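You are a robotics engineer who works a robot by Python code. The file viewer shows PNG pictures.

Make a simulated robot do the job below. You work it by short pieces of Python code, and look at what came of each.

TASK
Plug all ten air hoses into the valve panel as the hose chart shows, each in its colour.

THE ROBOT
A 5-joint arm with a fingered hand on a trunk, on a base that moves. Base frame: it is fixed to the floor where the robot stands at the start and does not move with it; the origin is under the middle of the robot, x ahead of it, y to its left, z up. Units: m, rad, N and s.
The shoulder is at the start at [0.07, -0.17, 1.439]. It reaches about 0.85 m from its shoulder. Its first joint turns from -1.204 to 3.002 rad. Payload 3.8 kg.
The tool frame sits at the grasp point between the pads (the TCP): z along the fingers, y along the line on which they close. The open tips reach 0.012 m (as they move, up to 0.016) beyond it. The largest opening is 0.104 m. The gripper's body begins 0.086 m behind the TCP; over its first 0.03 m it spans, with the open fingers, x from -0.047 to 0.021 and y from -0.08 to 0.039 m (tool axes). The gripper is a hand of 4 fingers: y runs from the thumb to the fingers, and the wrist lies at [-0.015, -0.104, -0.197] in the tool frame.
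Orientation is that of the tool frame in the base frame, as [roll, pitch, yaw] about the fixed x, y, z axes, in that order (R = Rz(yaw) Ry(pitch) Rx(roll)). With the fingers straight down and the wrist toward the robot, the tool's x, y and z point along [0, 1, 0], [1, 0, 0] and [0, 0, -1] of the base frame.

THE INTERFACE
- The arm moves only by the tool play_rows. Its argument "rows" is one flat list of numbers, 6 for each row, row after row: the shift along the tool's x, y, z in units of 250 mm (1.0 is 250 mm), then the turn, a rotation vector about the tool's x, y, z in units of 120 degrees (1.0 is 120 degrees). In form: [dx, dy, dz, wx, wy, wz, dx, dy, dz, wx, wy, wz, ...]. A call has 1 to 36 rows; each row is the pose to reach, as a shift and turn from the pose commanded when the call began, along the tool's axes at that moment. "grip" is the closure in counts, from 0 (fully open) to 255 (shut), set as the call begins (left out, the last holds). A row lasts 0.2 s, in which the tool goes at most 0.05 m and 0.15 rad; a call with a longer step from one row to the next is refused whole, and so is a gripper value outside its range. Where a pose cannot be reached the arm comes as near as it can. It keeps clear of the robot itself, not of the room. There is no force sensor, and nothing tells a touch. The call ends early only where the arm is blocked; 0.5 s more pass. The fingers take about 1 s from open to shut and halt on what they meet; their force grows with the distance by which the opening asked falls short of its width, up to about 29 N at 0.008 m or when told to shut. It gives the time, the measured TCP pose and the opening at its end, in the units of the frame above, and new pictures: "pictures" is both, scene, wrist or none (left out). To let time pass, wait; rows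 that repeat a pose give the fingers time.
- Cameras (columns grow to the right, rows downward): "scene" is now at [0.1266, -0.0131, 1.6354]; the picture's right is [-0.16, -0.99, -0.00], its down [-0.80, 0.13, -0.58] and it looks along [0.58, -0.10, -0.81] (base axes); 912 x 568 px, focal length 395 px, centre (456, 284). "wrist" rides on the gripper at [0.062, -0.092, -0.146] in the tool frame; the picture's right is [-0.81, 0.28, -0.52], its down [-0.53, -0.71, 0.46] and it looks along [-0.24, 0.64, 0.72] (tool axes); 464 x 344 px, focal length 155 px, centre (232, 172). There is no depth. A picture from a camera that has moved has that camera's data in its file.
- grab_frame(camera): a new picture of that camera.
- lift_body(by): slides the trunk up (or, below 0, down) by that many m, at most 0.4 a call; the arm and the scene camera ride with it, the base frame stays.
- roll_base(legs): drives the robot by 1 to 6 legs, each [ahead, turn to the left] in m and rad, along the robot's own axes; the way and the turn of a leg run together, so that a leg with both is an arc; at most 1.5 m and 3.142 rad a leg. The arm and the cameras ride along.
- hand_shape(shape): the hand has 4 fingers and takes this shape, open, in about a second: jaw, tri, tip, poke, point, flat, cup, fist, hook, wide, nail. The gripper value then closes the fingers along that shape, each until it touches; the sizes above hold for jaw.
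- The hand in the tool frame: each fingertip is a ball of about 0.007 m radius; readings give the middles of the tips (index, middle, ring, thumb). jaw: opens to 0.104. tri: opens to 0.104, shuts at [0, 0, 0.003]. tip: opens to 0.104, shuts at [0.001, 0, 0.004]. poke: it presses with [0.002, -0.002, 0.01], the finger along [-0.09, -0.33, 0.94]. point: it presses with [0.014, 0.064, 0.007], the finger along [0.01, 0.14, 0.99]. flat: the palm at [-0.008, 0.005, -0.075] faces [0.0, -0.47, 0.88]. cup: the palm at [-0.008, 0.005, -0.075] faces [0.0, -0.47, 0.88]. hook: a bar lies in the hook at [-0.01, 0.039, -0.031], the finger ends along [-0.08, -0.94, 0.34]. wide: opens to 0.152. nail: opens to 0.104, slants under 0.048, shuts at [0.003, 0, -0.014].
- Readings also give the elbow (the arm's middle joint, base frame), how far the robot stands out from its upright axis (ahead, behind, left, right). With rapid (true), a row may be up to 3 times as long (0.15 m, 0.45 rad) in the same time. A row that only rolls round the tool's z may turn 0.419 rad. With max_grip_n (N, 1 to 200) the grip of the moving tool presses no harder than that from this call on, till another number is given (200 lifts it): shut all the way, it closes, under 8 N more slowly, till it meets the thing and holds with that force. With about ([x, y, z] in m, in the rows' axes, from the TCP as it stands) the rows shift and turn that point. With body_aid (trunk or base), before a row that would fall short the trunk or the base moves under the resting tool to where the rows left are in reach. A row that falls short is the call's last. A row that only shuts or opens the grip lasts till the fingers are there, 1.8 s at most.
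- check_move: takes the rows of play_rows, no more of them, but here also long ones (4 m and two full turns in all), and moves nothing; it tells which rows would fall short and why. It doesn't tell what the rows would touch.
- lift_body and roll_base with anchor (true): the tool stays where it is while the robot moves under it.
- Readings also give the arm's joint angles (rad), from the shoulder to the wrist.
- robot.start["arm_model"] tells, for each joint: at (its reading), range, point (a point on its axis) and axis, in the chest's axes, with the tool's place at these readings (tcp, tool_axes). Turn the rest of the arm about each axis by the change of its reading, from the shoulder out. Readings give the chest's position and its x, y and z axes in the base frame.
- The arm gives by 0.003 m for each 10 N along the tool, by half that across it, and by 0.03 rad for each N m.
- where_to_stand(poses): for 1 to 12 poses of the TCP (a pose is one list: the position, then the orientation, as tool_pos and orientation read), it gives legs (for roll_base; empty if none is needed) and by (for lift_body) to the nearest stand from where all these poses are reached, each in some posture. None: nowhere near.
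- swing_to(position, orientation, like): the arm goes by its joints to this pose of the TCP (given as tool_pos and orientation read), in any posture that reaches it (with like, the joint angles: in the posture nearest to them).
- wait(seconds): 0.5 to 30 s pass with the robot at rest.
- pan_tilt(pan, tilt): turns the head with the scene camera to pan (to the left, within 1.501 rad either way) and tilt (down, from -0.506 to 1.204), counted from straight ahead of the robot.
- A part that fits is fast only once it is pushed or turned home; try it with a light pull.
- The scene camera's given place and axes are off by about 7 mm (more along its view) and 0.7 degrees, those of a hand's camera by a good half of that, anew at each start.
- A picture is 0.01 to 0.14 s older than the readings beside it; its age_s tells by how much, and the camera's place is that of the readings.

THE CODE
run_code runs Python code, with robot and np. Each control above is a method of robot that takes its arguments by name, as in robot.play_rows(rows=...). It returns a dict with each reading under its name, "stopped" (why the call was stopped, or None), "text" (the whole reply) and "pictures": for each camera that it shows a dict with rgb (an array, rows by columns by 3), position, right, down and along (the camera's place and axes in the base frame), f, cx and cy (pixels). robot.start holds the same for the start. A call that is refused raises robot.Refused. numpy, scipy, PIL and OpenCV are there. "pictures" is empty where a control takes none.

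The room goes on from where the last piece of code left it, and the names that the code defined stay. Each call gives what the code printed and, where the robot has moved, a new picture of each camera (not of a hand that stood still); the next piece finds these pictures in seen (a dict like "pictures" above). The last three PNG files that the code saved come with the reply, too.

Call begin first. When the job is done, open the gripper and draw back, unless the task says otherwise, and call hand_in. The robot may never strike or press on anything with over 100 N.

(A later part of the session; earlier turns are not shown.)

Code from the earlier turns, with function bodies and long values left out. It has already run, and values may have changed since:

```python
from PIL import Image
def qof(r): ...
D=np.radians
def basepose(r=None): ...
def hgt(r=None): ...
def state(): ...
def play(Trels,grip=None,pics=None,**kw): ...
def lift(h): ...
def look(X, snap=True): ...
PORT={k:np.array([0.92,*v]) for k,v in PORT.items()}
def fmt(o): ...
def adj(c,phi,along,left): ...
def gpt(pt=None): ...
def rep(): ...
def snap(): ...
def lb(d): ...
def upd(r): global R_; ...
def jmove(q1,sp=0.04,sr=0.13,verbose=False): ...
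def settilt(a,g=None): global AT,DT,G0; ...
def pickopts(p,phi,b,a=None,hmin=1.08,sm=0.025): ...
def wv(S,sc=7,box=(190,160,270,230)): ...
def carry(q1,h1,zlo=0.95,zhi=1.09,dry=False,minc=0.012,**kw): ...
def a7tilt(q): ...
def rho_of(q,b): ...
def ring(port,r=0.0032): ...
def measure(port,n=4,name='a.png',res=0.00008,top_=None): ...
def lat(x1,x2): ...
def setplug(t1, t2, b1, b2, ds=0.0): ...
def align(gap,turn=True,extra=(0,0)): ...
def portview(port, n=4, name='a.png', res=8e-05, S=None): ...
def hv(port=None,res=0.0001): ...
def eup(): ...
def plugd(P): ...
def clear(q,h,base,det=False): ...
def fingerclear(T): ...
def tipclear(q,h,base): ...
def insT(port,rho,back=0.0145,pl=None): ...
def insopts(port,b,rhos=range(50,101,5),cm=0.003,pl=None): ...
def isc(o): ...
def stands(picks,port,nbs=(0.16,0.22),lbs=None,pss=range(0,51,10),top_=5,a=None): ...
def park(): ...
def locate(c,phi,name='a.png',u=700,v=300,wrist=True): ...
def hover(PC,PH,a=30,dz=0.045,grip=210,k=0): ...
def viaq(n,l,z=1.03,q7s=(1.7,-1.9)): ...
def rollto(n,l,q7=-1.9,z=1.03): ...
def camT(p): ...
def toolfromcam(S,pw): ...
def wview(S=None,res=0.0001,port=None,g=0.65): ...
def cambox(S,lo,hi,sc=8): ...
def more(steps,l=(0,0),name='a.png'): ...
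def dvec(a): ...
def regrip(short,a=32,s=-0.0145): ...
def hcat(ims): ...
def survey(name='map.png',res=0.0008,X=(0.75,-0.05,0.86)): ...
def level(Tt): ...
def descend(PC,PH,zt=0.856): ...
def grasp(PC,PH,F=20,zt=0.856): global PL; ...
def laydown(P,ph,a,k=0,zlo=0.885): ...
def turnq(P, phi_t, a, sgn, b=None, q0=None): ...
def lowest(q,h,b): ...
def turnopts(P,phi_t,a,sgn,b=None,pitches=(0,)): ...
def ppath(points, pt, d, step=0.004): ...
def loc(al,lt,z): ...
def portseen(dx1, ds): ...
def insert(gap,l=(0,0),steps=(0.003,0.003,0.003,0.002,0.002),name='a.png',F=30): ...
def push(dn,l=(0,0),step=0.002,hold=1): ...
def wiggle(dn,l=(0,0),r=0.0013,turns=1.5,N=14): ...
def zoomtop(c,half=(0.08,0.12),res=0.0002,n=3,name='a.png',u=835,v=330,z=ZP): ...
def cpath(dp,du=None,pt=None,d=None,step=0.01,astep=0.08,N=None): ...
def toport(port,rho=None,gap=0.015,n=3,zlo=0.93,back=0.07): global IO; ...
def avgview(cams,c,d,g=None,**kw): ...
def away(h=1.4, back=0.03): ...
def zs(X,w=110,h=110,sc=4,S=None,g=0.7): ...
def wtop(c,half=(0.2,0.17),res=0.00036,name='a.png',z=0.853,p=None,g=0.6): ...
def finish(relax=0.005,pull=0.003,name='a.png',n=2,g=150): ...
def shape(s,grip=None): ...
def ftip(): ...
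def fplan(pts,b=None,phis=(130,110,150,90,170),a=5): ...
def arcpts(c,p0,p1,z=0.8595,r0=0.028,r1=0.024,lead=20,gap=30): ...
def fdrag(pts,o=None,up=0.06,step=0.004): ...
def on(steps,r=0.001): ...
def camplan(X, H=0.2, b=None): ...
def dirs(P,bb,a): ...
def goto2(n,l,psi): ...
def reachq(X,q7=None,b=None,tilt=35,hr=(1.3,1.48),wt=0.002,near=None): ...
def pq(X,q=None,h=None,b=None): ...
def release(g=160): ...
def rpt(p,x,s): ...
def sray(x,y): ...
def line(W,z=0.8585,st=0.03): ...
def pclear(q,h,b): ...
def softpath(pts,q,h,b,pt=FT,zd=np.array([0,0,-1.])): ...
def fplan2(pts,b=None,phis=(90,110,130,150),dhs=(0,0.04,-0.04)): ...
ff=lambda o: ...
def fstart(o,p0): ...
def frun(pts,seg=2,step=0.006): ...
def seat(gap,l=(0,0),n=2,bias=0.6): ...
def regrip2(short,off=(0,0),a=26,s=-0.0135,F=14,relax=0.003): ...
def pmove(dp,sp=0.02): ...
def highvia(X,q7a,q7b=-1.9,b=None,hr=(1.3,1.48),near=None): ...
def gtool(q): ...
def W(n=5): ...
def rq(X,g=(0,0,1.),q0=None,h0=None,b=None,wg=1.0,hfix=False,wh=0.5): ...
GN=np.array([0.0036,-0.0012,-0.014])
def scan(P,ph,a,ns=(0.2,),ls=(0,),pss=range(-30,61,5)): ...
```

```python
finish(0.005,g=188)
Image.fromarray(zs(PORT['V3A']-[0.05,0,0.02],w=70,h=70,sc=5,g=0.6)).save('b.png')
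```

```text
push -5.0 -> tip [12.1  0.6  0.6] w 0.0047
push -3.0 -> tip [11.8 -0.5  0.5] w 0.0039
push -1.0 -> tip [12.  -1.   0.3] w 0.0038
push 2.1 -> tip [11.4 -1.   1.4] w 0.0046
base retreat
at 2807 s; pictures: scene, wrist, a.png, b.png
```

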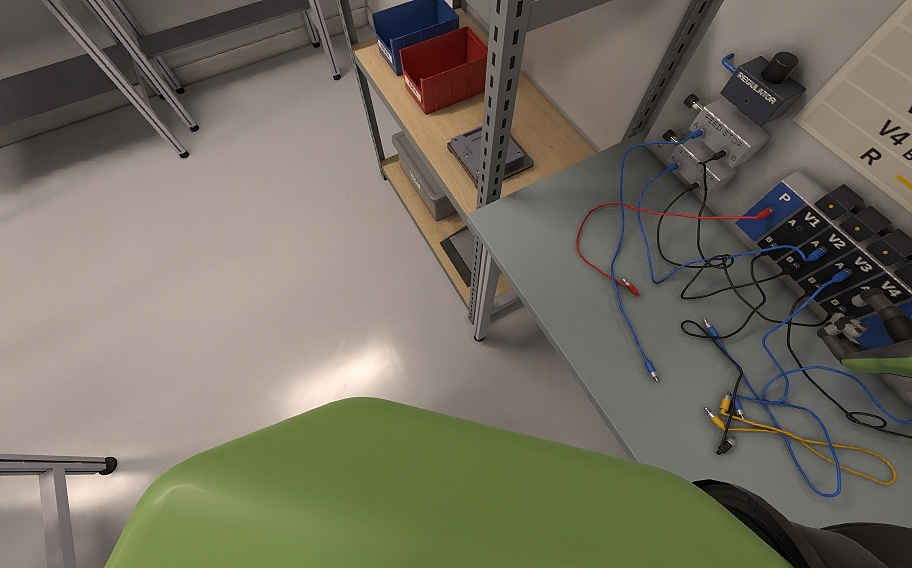

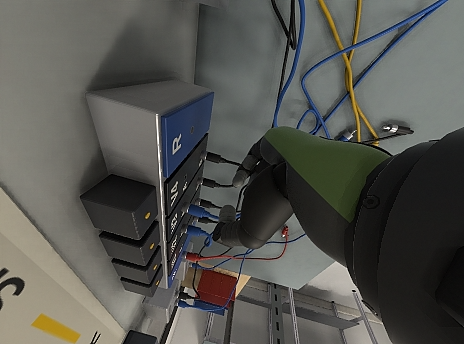

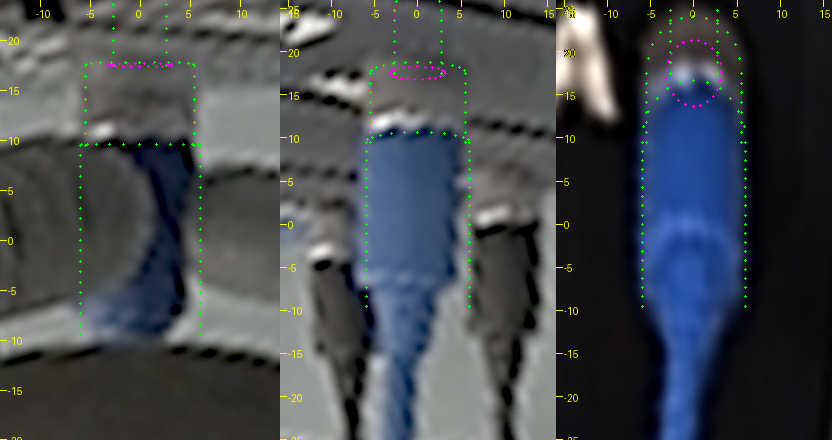

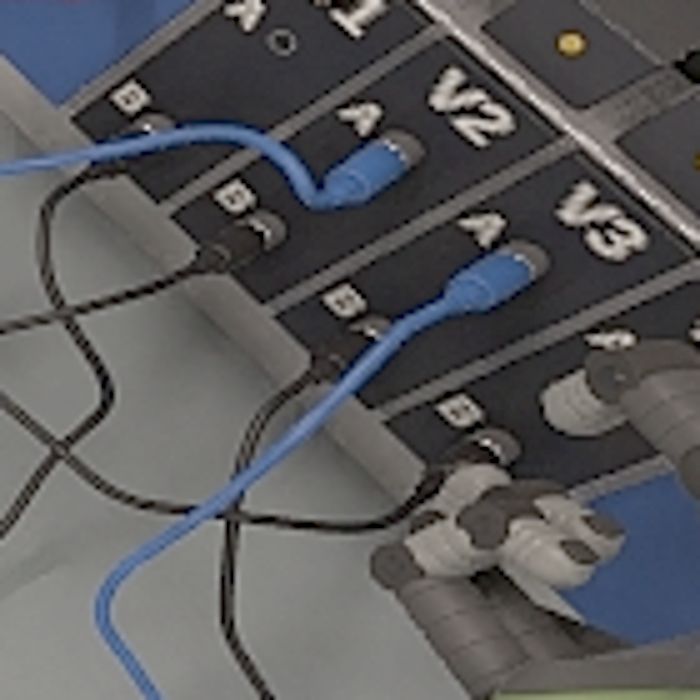

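```python
pmove([-0.03,0,0.015]);lift(1.47);play([np.eye(4)],grip=210);rollto(0.68,-0.1,q7=1.4,z=1.1);print(park());lift(1.47);state()
locate((0.625,-0.095),262,u=640,v=300)
for a in (30,10):
    for ph in (262,250): print(a,ph);scan((0.625,-0.095),ph,a,ns=(0.16,0.22),ls=(-0.35,-0.25,-0.16,-0.05),pss=range(20,81,5))
```

```text
via [-1.05  2.1   2.1  -0.2   0.  ] h 1.47 [ 0.6794 -0.0953  1.0838] tilt 26
True
t=2825 base n 0.187 l -0.163 psi 47.4 h 1.468 q [-0.7    1.302  2.103 -0.309  1.403] tcp [ 0.6935 -0.0824  1.084 ] w 0.0185 out [0.45, 0.272, 0.309, 0.572]
30 262
n 0.16 l -0.35 []
n 0.16 l -0.25 []
n 0.16 l -0.16 []
n 0.16 l -0.05 []
n 0.22 l -0.35 []
n 0.22 l -0.25 []
n 0.22 l -0.16 []
n 0.22 l -0.05 []
30 250
n 0.16 l -0.35 [(70, 0.12, 0.073)]
n 0.16 l -0.25 []
n 0.16 l -0.16 []
n 0.16 l -0.05 []
n 0.22 l -0.35 []
n 0.22 l -0.25 []
n 0.22 l -0.16 []
n 0.22 l -0.05 []
10 262
n 0.16 l -0.35 []
n 0.16 l -0.25 []
n 0.16 l -0.16 []
n 0.16 l -0.05 []
n 0.22 l -0.35 [(70, 0.14, 0.097)]
n 0.22 l -0.25 []
n 0.22 l -0.16 []
n 0.22 l -0.05 []
10 250
n 0.16 l -0.35 [(70, 0.14, 0.097)]
n 0.16 l -0.25 [(55, 0.09, 0.084)]
n 0.16 l -0.16 []
n 0.16 l -0.05 []
n 0.22 l -0.35 [(70, 0.2, 0.099), (75, 0.08, 0.111)]
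n 0.22 l -0.25 [(60, 0.1, 0.109)]
n 0.22 l -0.16 []
n 0.22 l -0.05 []
at 2826 s; pictures: scene, wrist, a.png
```

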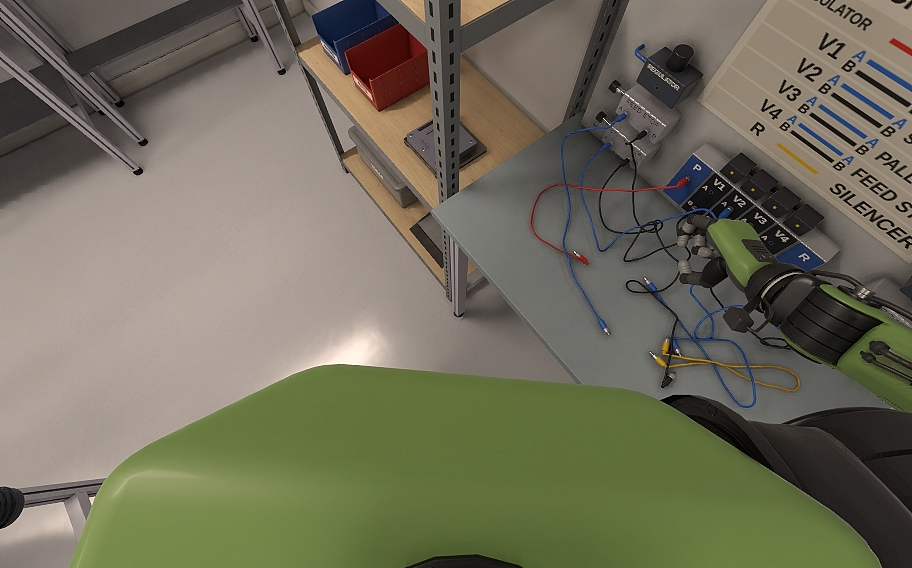

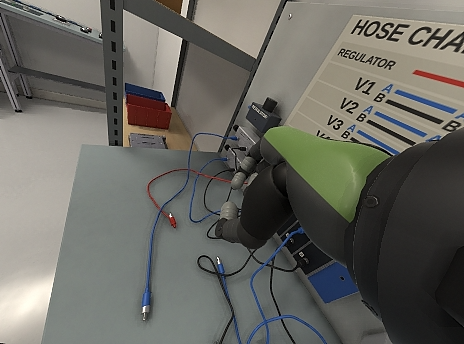

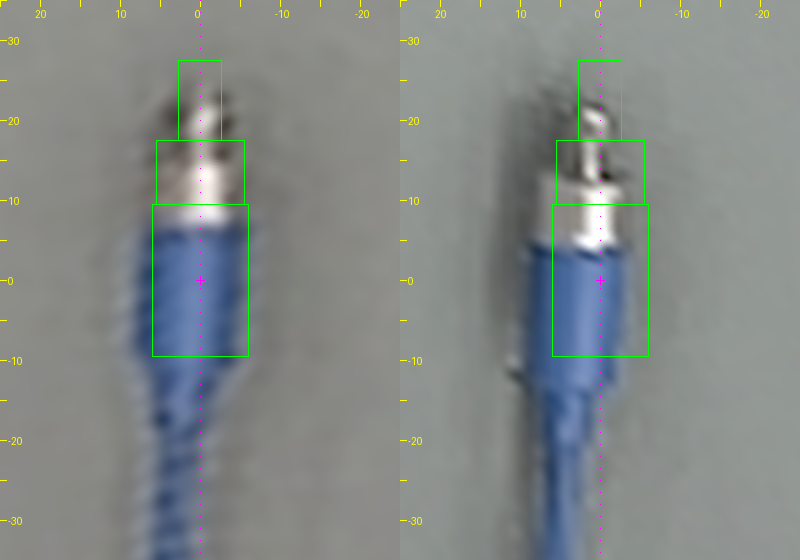

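```python
PC=adj((0.625,-0.095),262,-4,2);b=basepose()
for a in (-10,-20,-30):
    print(a);scan(PC,255,a,ns=(b[0],),ls=(b[1],),pss=range(25,66,5))
print('lay')
for P,ph in [((0.60,-0.02),185),((0.60,-0.06),190)]:
    for a in (-20,30): print(P,ph,a,end=' ');scan(P,ph,a,ns=(b[0],),ls=(b[1],),pss=range(25,66,5))
```

```text
-10
n 0.19 l -0.16 [(45, 0.19, 0.102)]
-20
n 0.19 l -0.16 [(40, 0.21, 0.06), (45, 0.22, 0.106), (50, 0.1, 0.113)]
-30
n 0.19 l -0.16 [(40, 0.36, 0.077), (45, 0.25, 0.11), (50, 0.14, 0.115)]
lay
(0.6, -0.02) 185 -20 n 0.19 l -0.16 [(65, 0.19, 0.042)]
(0.6, -0.02) 185 30 n 0.19 l -0.16 [(50, 0.44, 0.086), (55, 0.29, 0.112), (60, 0.2, 0.118), (65, 0.14, 0.119)]
(0.6, -0.06) 190 -20 n 0.19 l -0.16 [(55, 0.12, 0.056), (60, 0.23, 0.057), (65, 0.22, 0.058)]
(0.6, -0.06) 190 30 n 0.19 l -0.16 [(50, 0.28, 0.109), (55, 0.18, 0.118), (60, 0.1, 0.12)]
at 2826 s; pictures: none, as the robot has not moved
```

```python
PH=255;settilt(-20,GN);print([fmt(o) for o in pickopts(PC,D(PH),basepose())])
hover(PC,PH,-20,dz=0.04);locate(PC,257,u=640,v=300,name='b.png')
print(grasp(PC,PH,18,0.8555))
for ps_ in (47,52,56,60):
    bb=(b[0],b[1],D(ps_));print(ps_,dirs((0.60,-0.04),bb,-20),dirs((0.60,-0.04),bb,30))
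```

```text
['q=[-0.99  2.16  1.95  0.54  0.21] h=1.209 c=0.045 m=0.159 s=0.111']
q=[-0.99  2.16  1.95  0.54  0.21] h=1.211 c=0.047 m=0.159 s=0.111
G [ 0.6262 -0.0911  0.8571] phi -104.8 pitch -0.1 ytilt 0.0 h 1.209 w 0.0188 tips [ 0.0035  0.0162 -0.014   0.0018 -0.0167 -0.0152] tipz [0.8572 0.8588]
G [ 0.6264 -0.0903  0.8569] phi -104.8 pitch -0.1 ytilt 0.1 h 1.209 w 0.0105 tips [ 0.0031  0.0109 -0.014   0.0018 -0.0132 -0.0154] tipz [0.8571 0.8588]
G [ 0.6282 -0.0901  0.8893] phi -104.8 pitch -0.2 ytilt -0.1 h 1.241 w 0.0074 tips [ 0.0032  0.0101 -0.0144  0.0028 -0.0116 -0.0149] tipz [0.8898 0.8904]
True
47 [-120, -110, -100, -90, 210, 220, 230] [130, 140, 150, 160, 170, 180]
52 [-120, -110, -100, -90, -80, -70, 200, 210, 220, 230] [120, 130, 140, 150, 160, 170, 180, 190, 200, 210]
56 [-120, -110, -100, -90, 190, 200, 210, 220, 230] [-120, 120, 130, 140, 150, 160, 170, 180, 190, 200, 210, 220, 230]
60 [-120, -110, 190, 200, 210, 220, 230] [120, 130, 140, 150, 160, 170, 180, 190, 200, 210, 220]
at 2841 s; pictures: scene, wrist, b.png, a.png
```

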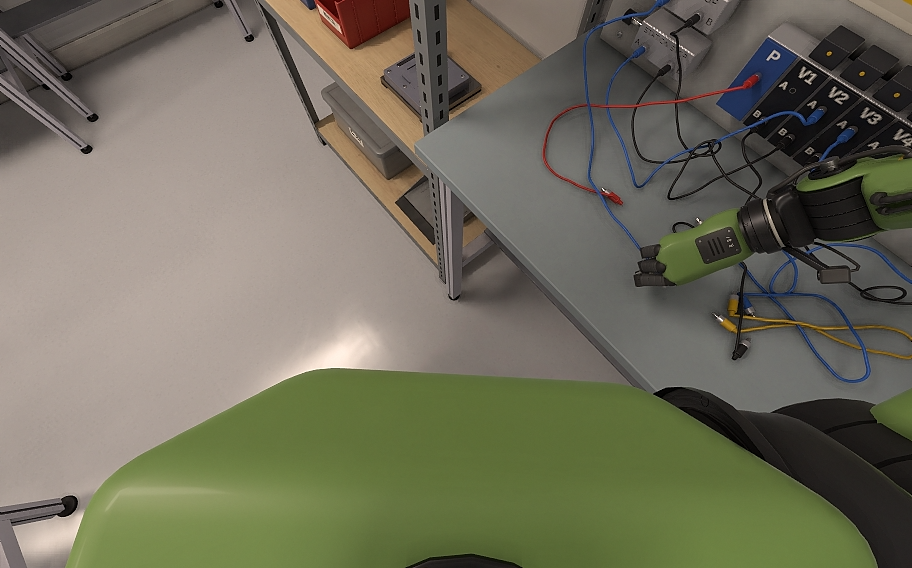

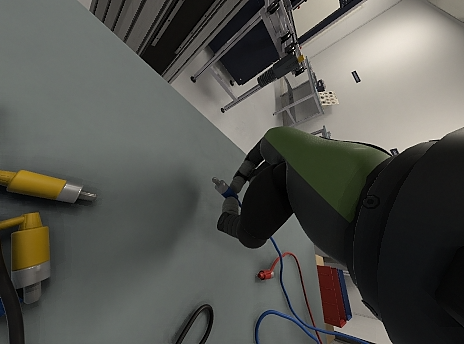

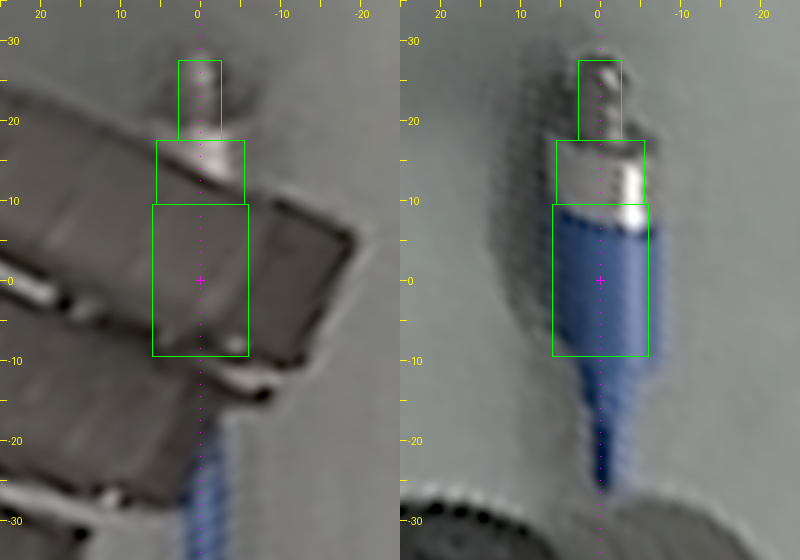

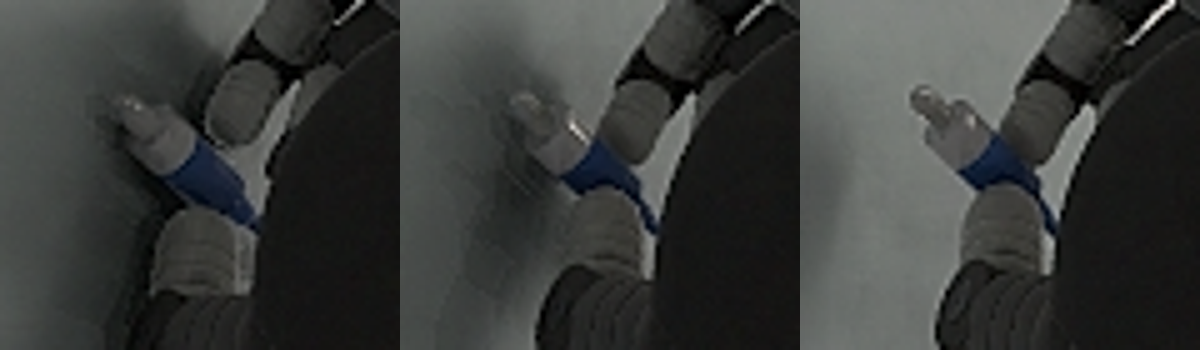

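```python
lb(0.03);goto2(b[0],b[1],56)
laydown((0.595,-0.04),205,-20,zlo=0.885);lb(0.03)
locate((0.595,-0.04),205,u=560,v=300)
Image.fromarray(zs((0.66,0.0,0.86),w=100,h=100,sc=4)).save('b.png')
```

```text
t=2843 base n 0.188 l -0.162 psi 55.9 h 1.272 q [-0.991  2.161  1.948  0.539  0.211] tcp [ 0.6114 -0.0184  0.9057] w 0.0074 out [0.414, 0.272, 0.309, 0.529]
G [ 0.5936 -0.0414  0.8604] phi -155.2 pitch 0.1 ytilt 0.3 h 1.231 w 0.0073 tips [ 0.0032  0.0101 -0.0144  0.0028 -0.0116 -0.0149] tipz [0.861  0.8615]
at 2852 s; pictures: scene, wrist, a.png, b.png
```

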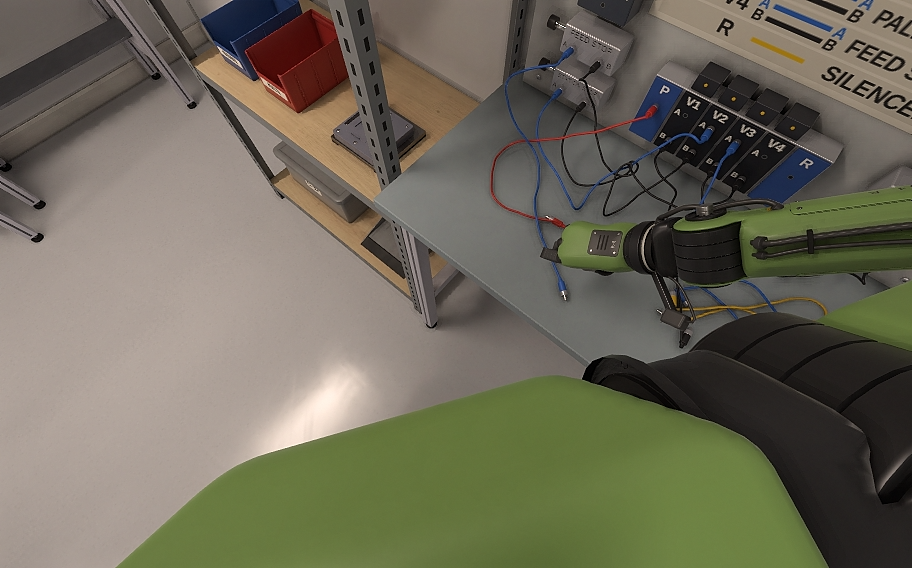

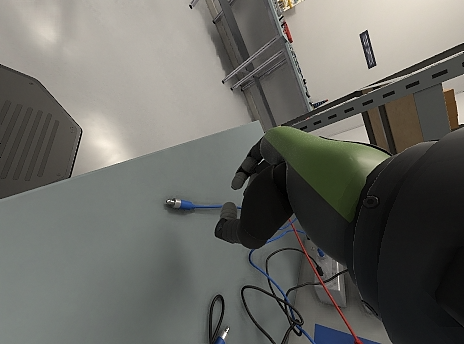

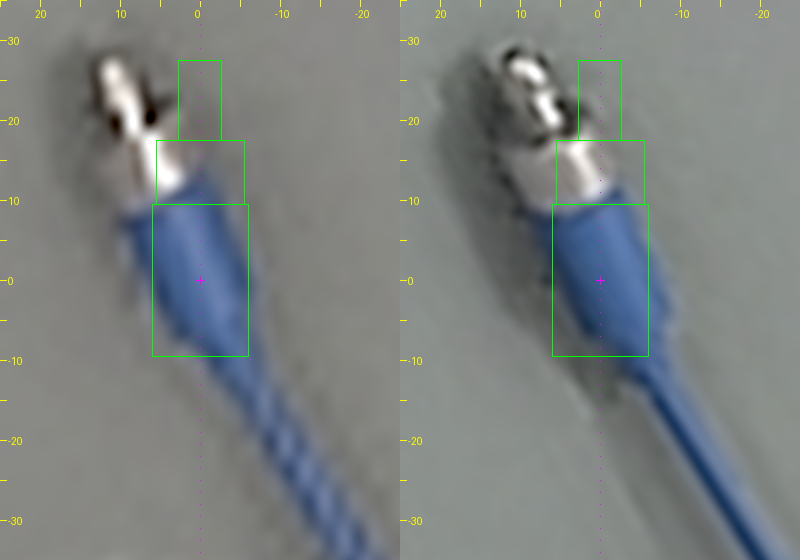

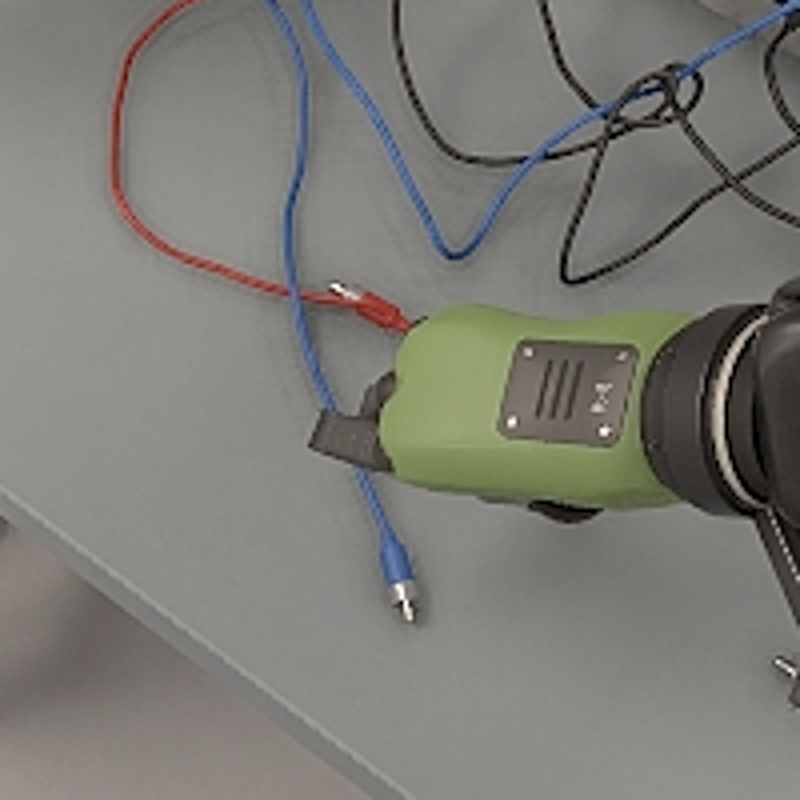

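```python
PC=adj((0.595,-0.04),205,1.5,-0.4);PH=229
hover(PC,PH,30,dz=0.04);locate(PC,PH,u=560,v=300,name='c.png')
print(grasp(PC,PH,20,0.8555));Image.open('a.png').save('b.png');assert R_['width']>0.005
lift(hgt()+0.1);b=basepose();goto2(b[0],b[1],43)
q,h=viaq(0.70,-0.14,1.06,(qof(R_)[4],-1.9));q[4]=qof(R_)[4]
print(carry(q,h,zlo=0.96,zhi=1.12,sp=0.03,sr=0.11));q[4]=-1.9;print(jmove(q,sp=0.03,sr=0.13));rep()
upd(robot.roll_base(legs=[[0.048,0]]));state();look((0.76,-0.05,0.92))
hcat([zs((0.76,-0.03,0.95),w=110,h=100,sc=3),wv(snap(),5)]).save('a.png')
```

```text
q=[-0.98  2.36  1.8   0.94  1.34] h=1.145 c=0.044 m=0.174 s=0.097
G [ 0.5938 -0.0387  0.8579] phi -130.6 pitch -0.0 ytilt 0.1 h 1.141 w 0.0199 tips [ 0.0033  0.017  -0.0142  0.0026 -0.0184 -0.0154] tipz [0.858  0.8586]
G [ 0.5939 -0.0385  0.8578] phi -130.6 pitch -0.0 ytilt 0.1 h 1.141 w 0.0113 tips [ 0.0044  0.0117 -0.0137  0.0036 -0.0132 -0.0152] tipz [0.858  0.8588]
G [ 0.5929 -0.0393  0.8857] phi -130.7 pitch 0.1 ytilt 0.2 h 1.171 w 0.0063 tips [ 0.0037  0.0091 -0.0134  0.0025 -0.012  -0.0146] tipz [0.8853 0.8856]
True
t=2867 base n 0.187 l -0.163 psi 43.2 h 1.271 q [-0.972  2.368  1.801  0.946  1.339] tcp [ 0.6068 -0.1321  0.9729] w 0.0063 out [0.487, 0.272, 0.309, 0.478]
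via [-1.05  2.1   2.   -0.1   0.  ] h 1.45 [ 0.7105 -0.1348  1.06  ] tilt 26
True
True
G [ 0.7169 -0.1024  1.0759] phi 31.7 pitch -8.9 ytilt -61.3 h 1.450 w 0.0060 tips [ 0.0037  0.0091 -0.0134  0.0025 -0.0121 -0.0154] tipz [1.0666 1.086 ]
t=2880 base n 0.223 l -0.130 psi 43.2 h 1.449 q [-1.052  2.108  1.995 -0.094 -1.887] tcp [ 0.7474 -0.0574  1.0682] w 0.006 out [0.442, 0.272, 0.309, 0.539]
at 2881 s; pictures: scene, wrist, c.png, b.png, a.png
```

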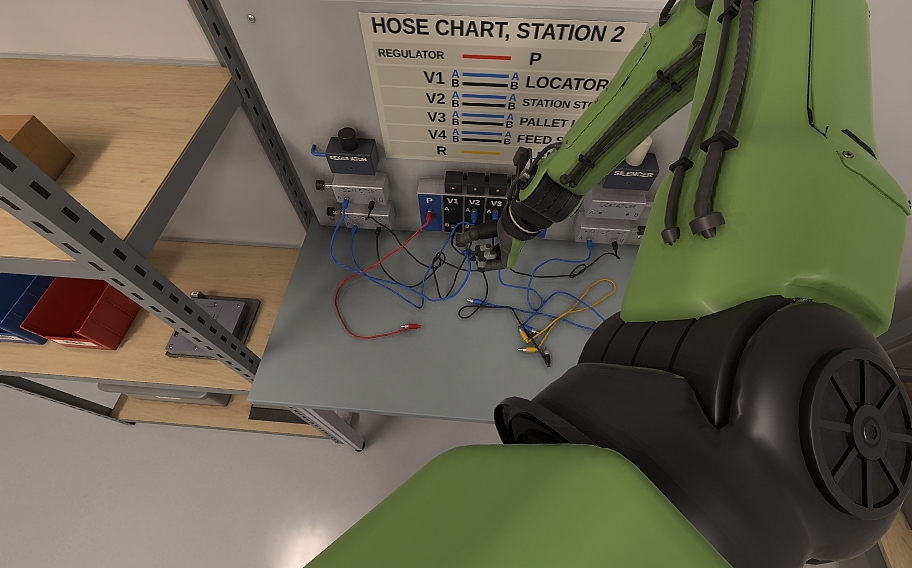

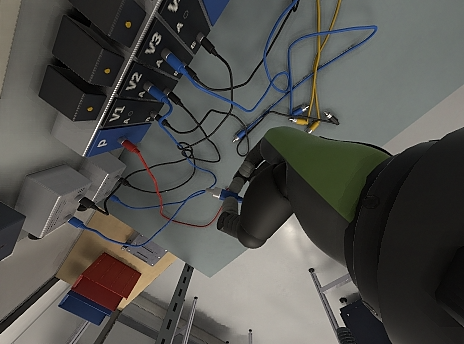

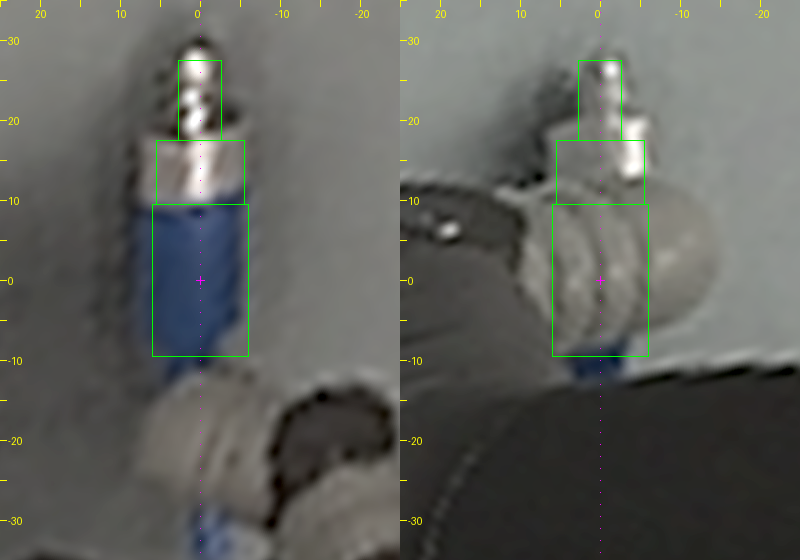

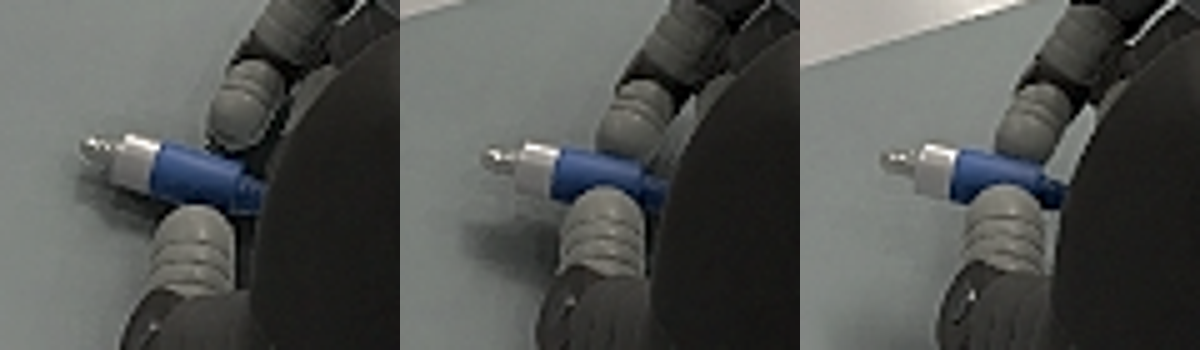

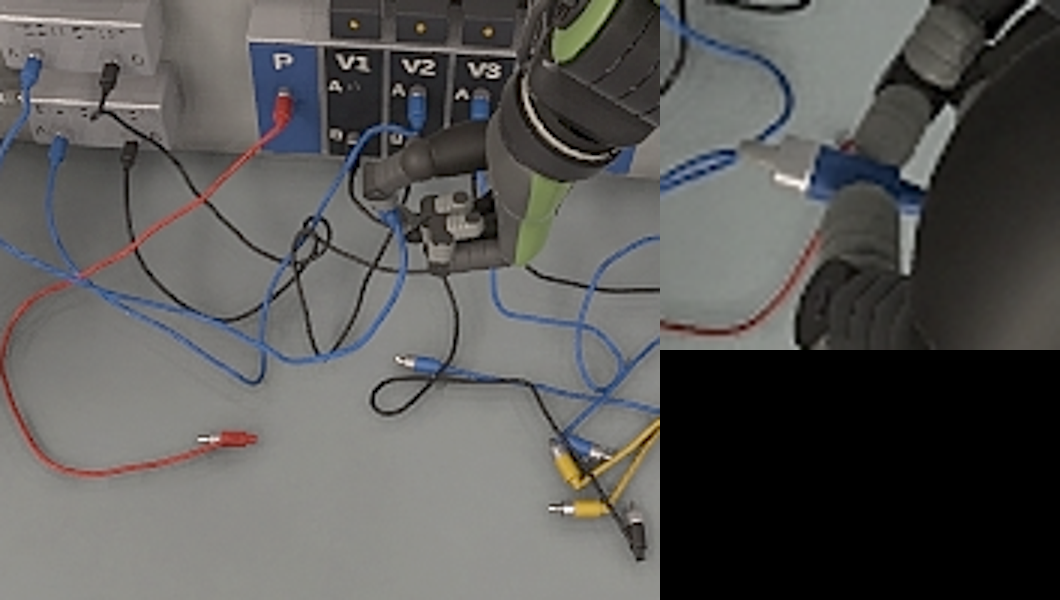

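```python
import inspect
try:
    toport('V4A',75,gap=0.012,zlo=0.99)
except AssertionError as e:
    print('assert',e)
    import traceback;traceback.print_exc()
```

```text
rho=75 q=[-0.87  1.71  1.6   0.15 -1.81] h=1.346 c=0.019 fc=0.017 vis=8.314 m=0.279 s=0.107
rho 90
tip gap 11.1 mm; port at x1 1.6 x2 0.4; dir [ 1.      0.0002 -0.0004] e [-0.5123 -0.8588] [-0.9733  0.2296] reg shift [ 1.  -1.6  1.2] w 0.0057
at 2891 s; pictures: scene, wrist, a.png
```

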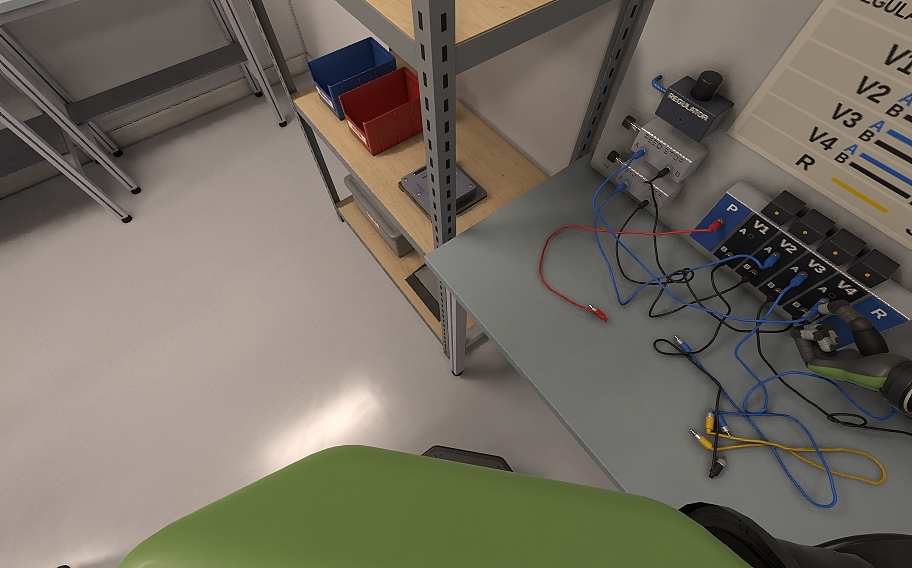

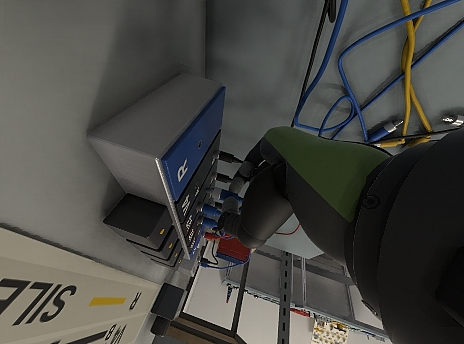

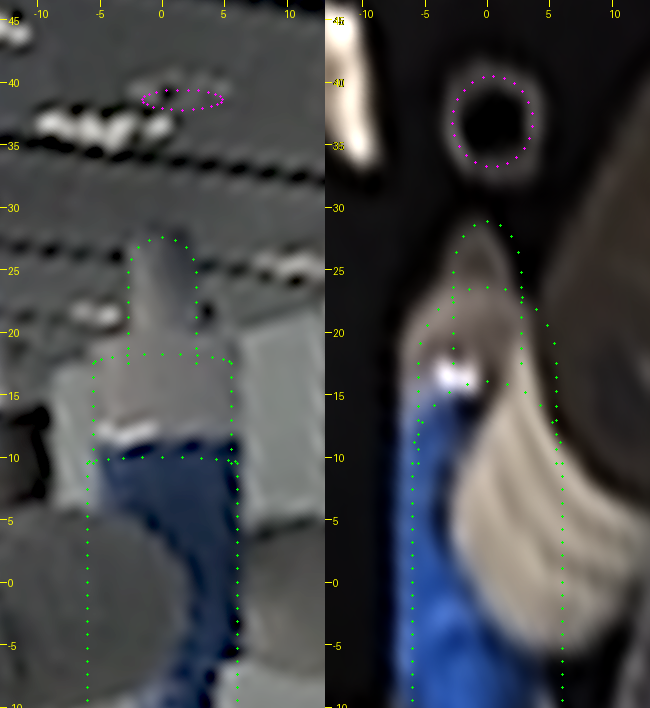

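```python
setplug(0.3,-0.7,0.3,-1.0,ds=1.0);align(0.003);measure('V4A',3);print(clear(qof(R_),hgt(),basepose(),True),'rho %.0f'%rho_of(qof(R_),basepose()),qof(R_))
```

```text
plug in hand [ 0.0042 -0.0016 -0.0098] a 23.2 b -0.5
move [ 7.1 -1.3 -0.7]
tip gap 3.2 mm; port at x1 0.6 x2 1.0; dir [1.     0.001  0.0004] e [-0.5929 -0.8052] [-0.9733  0.2294] reg shift [ 1.1 -0.1  0.8] w 0.0057
(0.0221, 'sil', 1) rho 85 [-0.782  1.536  1.593  0.262 -1.913]
at 2895 s; pictures: scene, wrist, a.png
```

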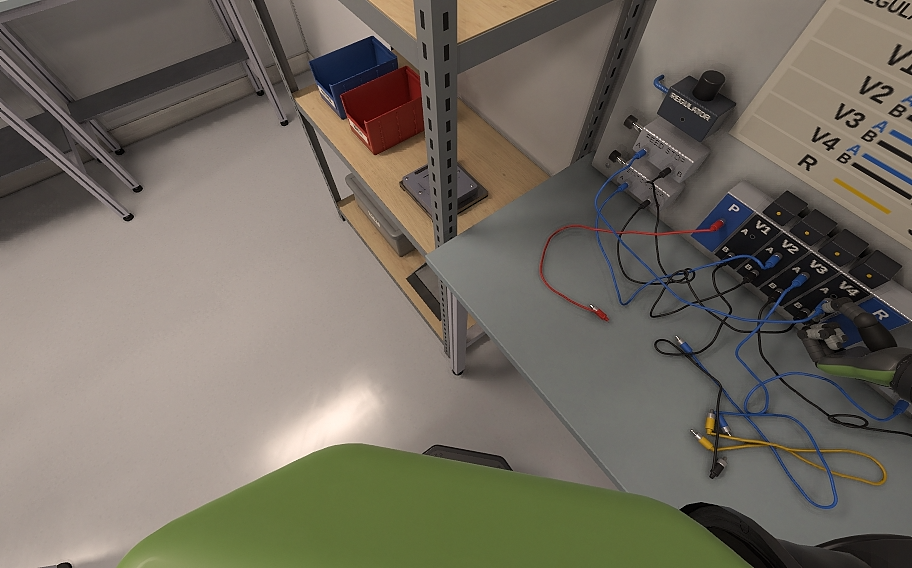

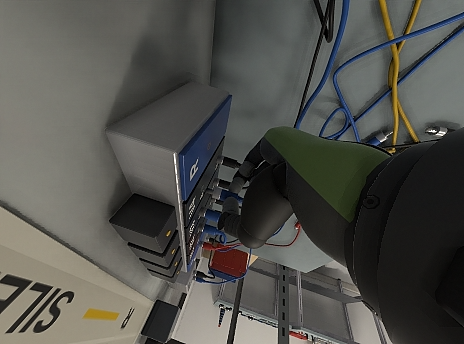

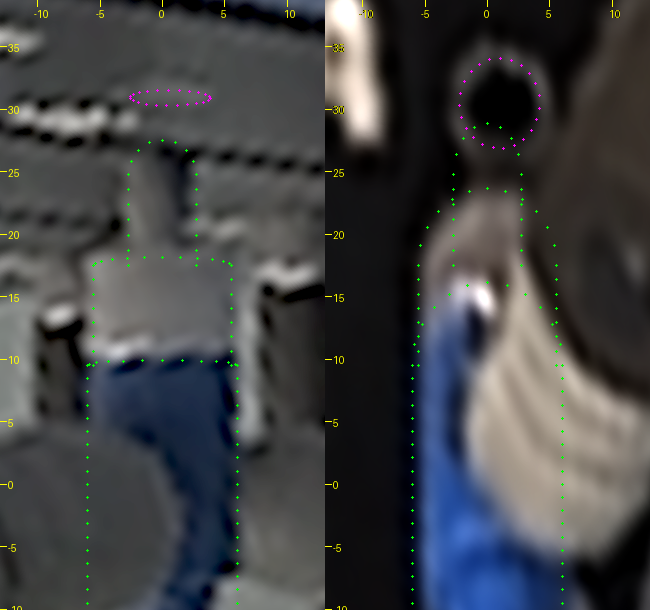

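```python
seat(0.0032,(0.6,0.7),3)
```

```text
push 3.7 -> tip [ 0.9 -1.2 -0.5] w 0.0056
wiggle 3.5 -> tip [ 2.8 -1.8 -0.9] w 0.0057
wiggle 3.0 -> tip [ 4.9 -0.8 -0.6] w 0.0049
wiggle 3.0 -> tip [ 5.2 -0.5 -0.6] w 0.0053
(0.0138, 'sil', 1) rho 79
at 2909 s; pictures: scene, wrist, a.png
```

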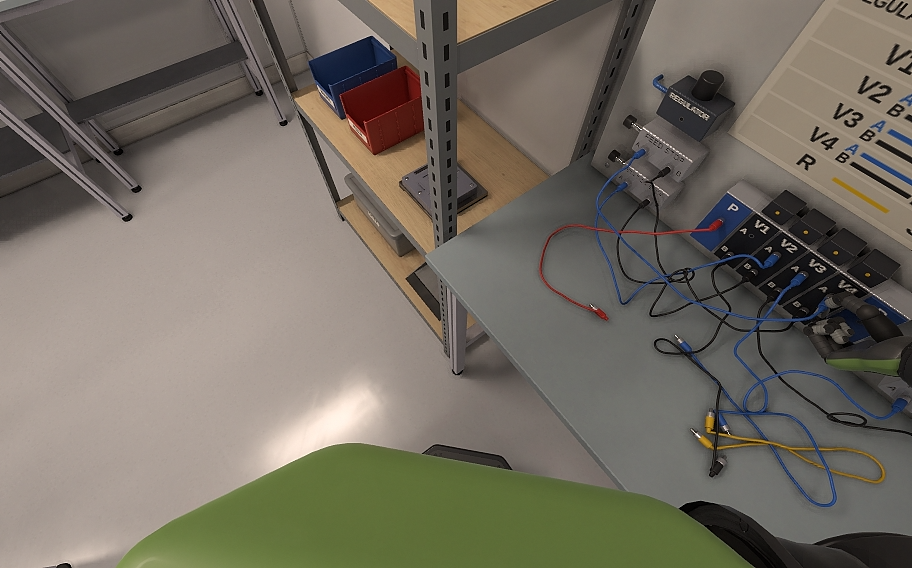

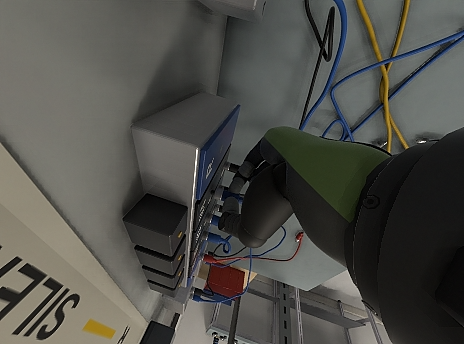

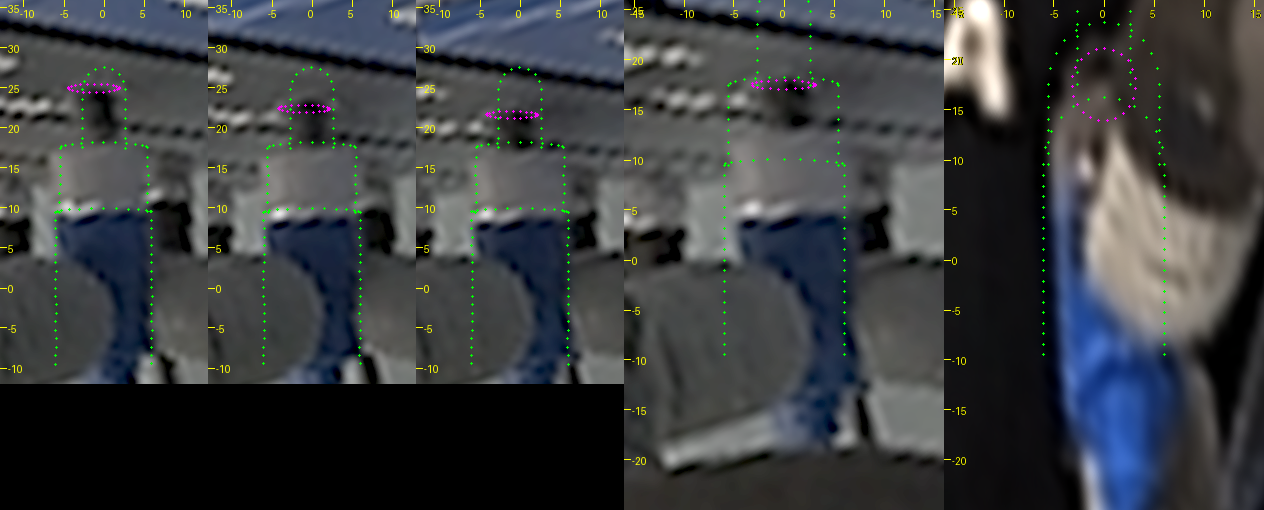

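```python
on([(3,(-0.4,-0.3)),(3,(0,0)),(2.5,(0,0))])
```

```text
wiggle 3.0 -> tip [ 8.  -1.  -0.9] w 0.005
wiggle 3.0 -> tip [10.7 -0.8  0. ] w 0.0045
wiggle 2.5 -> tip [13.8 -1.3  0.7] w 0.0055
(0.0167, 'sil', 1) rho 75
at 2921 s; pictures: scene, wrist, a.png
```

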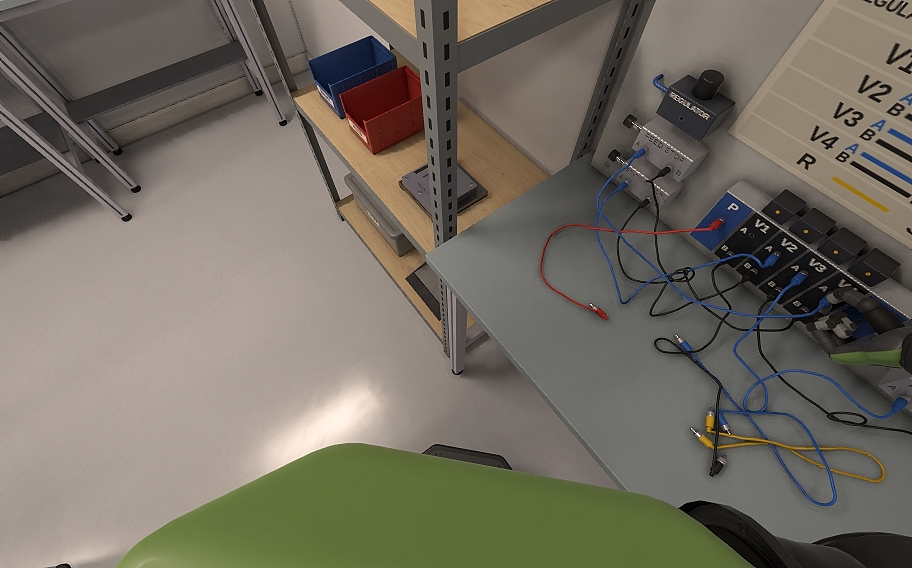

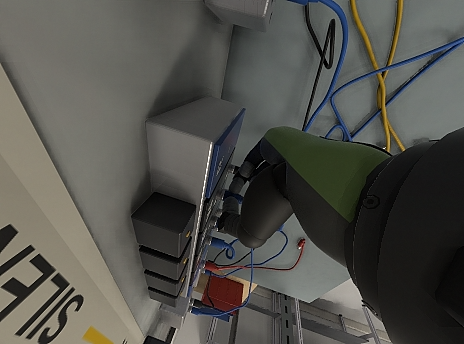

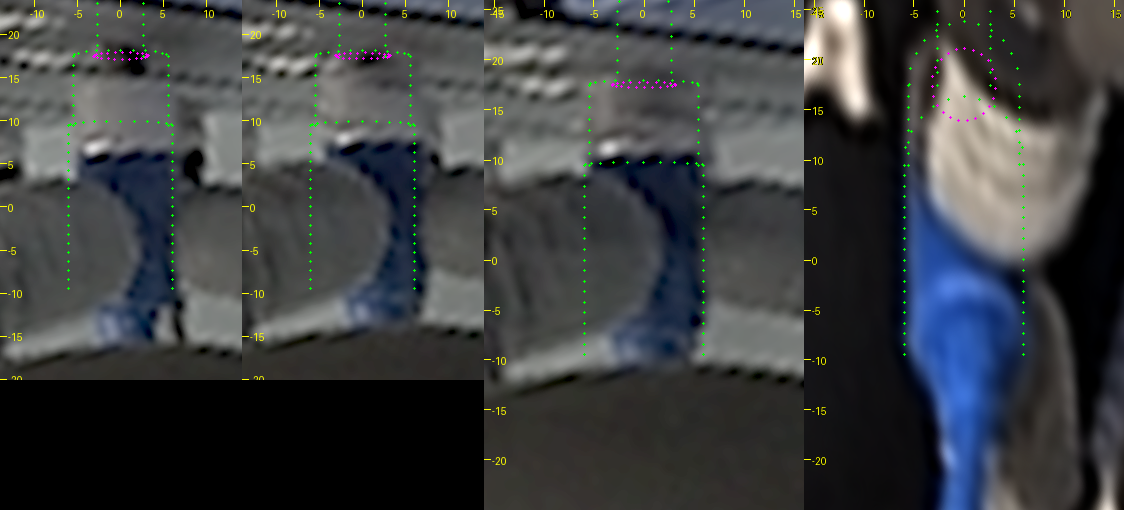

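```python
finish(0.004,g=188)
```

```text
push -4.0 -> tip [13.3 -1.2  1.1] w 0.0049
push -3.0 -> tip [11.4 -0.6  0.1] w 0.0055
push -1.0 -> tip [10.7 -0.2 -0.1] w 0.0052
push 2.1 -> tip [11.  -0.1 -0. ] w 0.0047
base retreat
at 2932 s; pictures: scene, wrist, a.png
```

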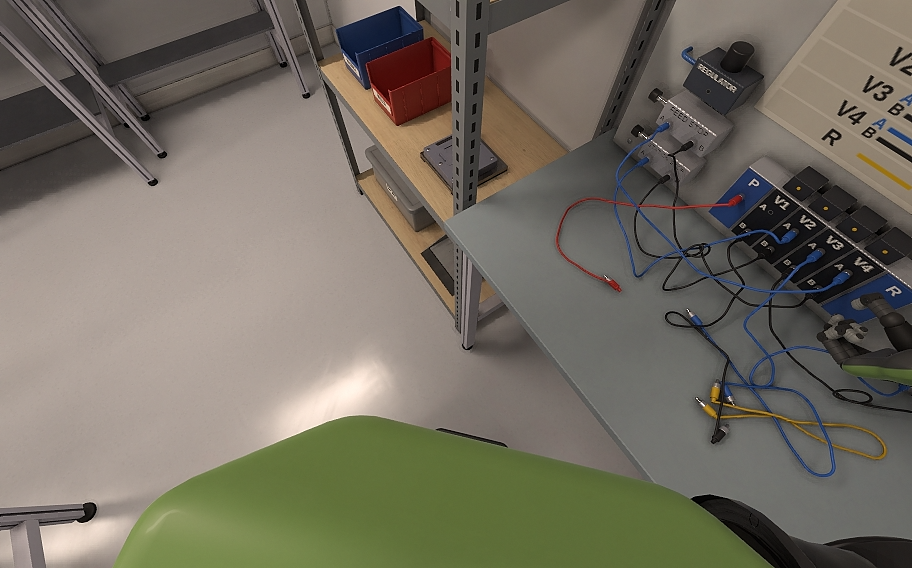

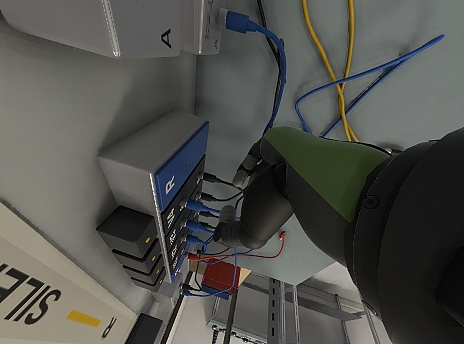

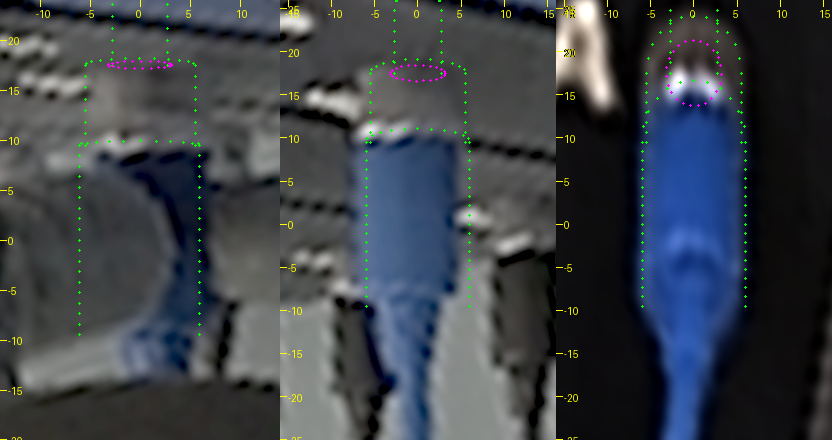

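```python
print(basepose(),hgt(),gpt())
```

```text
(np.float64(0.18725648107194395), np.float64(-0.16379447578154976), np.float64(0.7550567127771862)) 1.346 [ 0.8578 -0.2068  0.9981]
at 2932 s; pictures: none, as the robot has not moved
```

```python
pmove([-0.03,0,0.015]);lb(0.05);play([np.eye(4)],grip=210);rollto(0.72,-0.12,q7=1.4,z=1.1);park();S,ps=survey('map.png',X=(0.75,-0.15,0.86));state()
```

```text
via [-1.05  2.2   2.   -0.1   0.  ] h 1.47 [ 0.7146 -0.1179  1.0901] tilt 24
t=2950 base n 0.187 l -0.163 psi 43.3 h 1.419 q [-0.702  1.309  2.096 -0.295  1.405] tcp [ 0.6985 -0.1186  1.0362] w 0.0181 out [0.45, 0.272, 0.309, 0.572]
at 2950 s; pictures: scene, wrist, map.png
```

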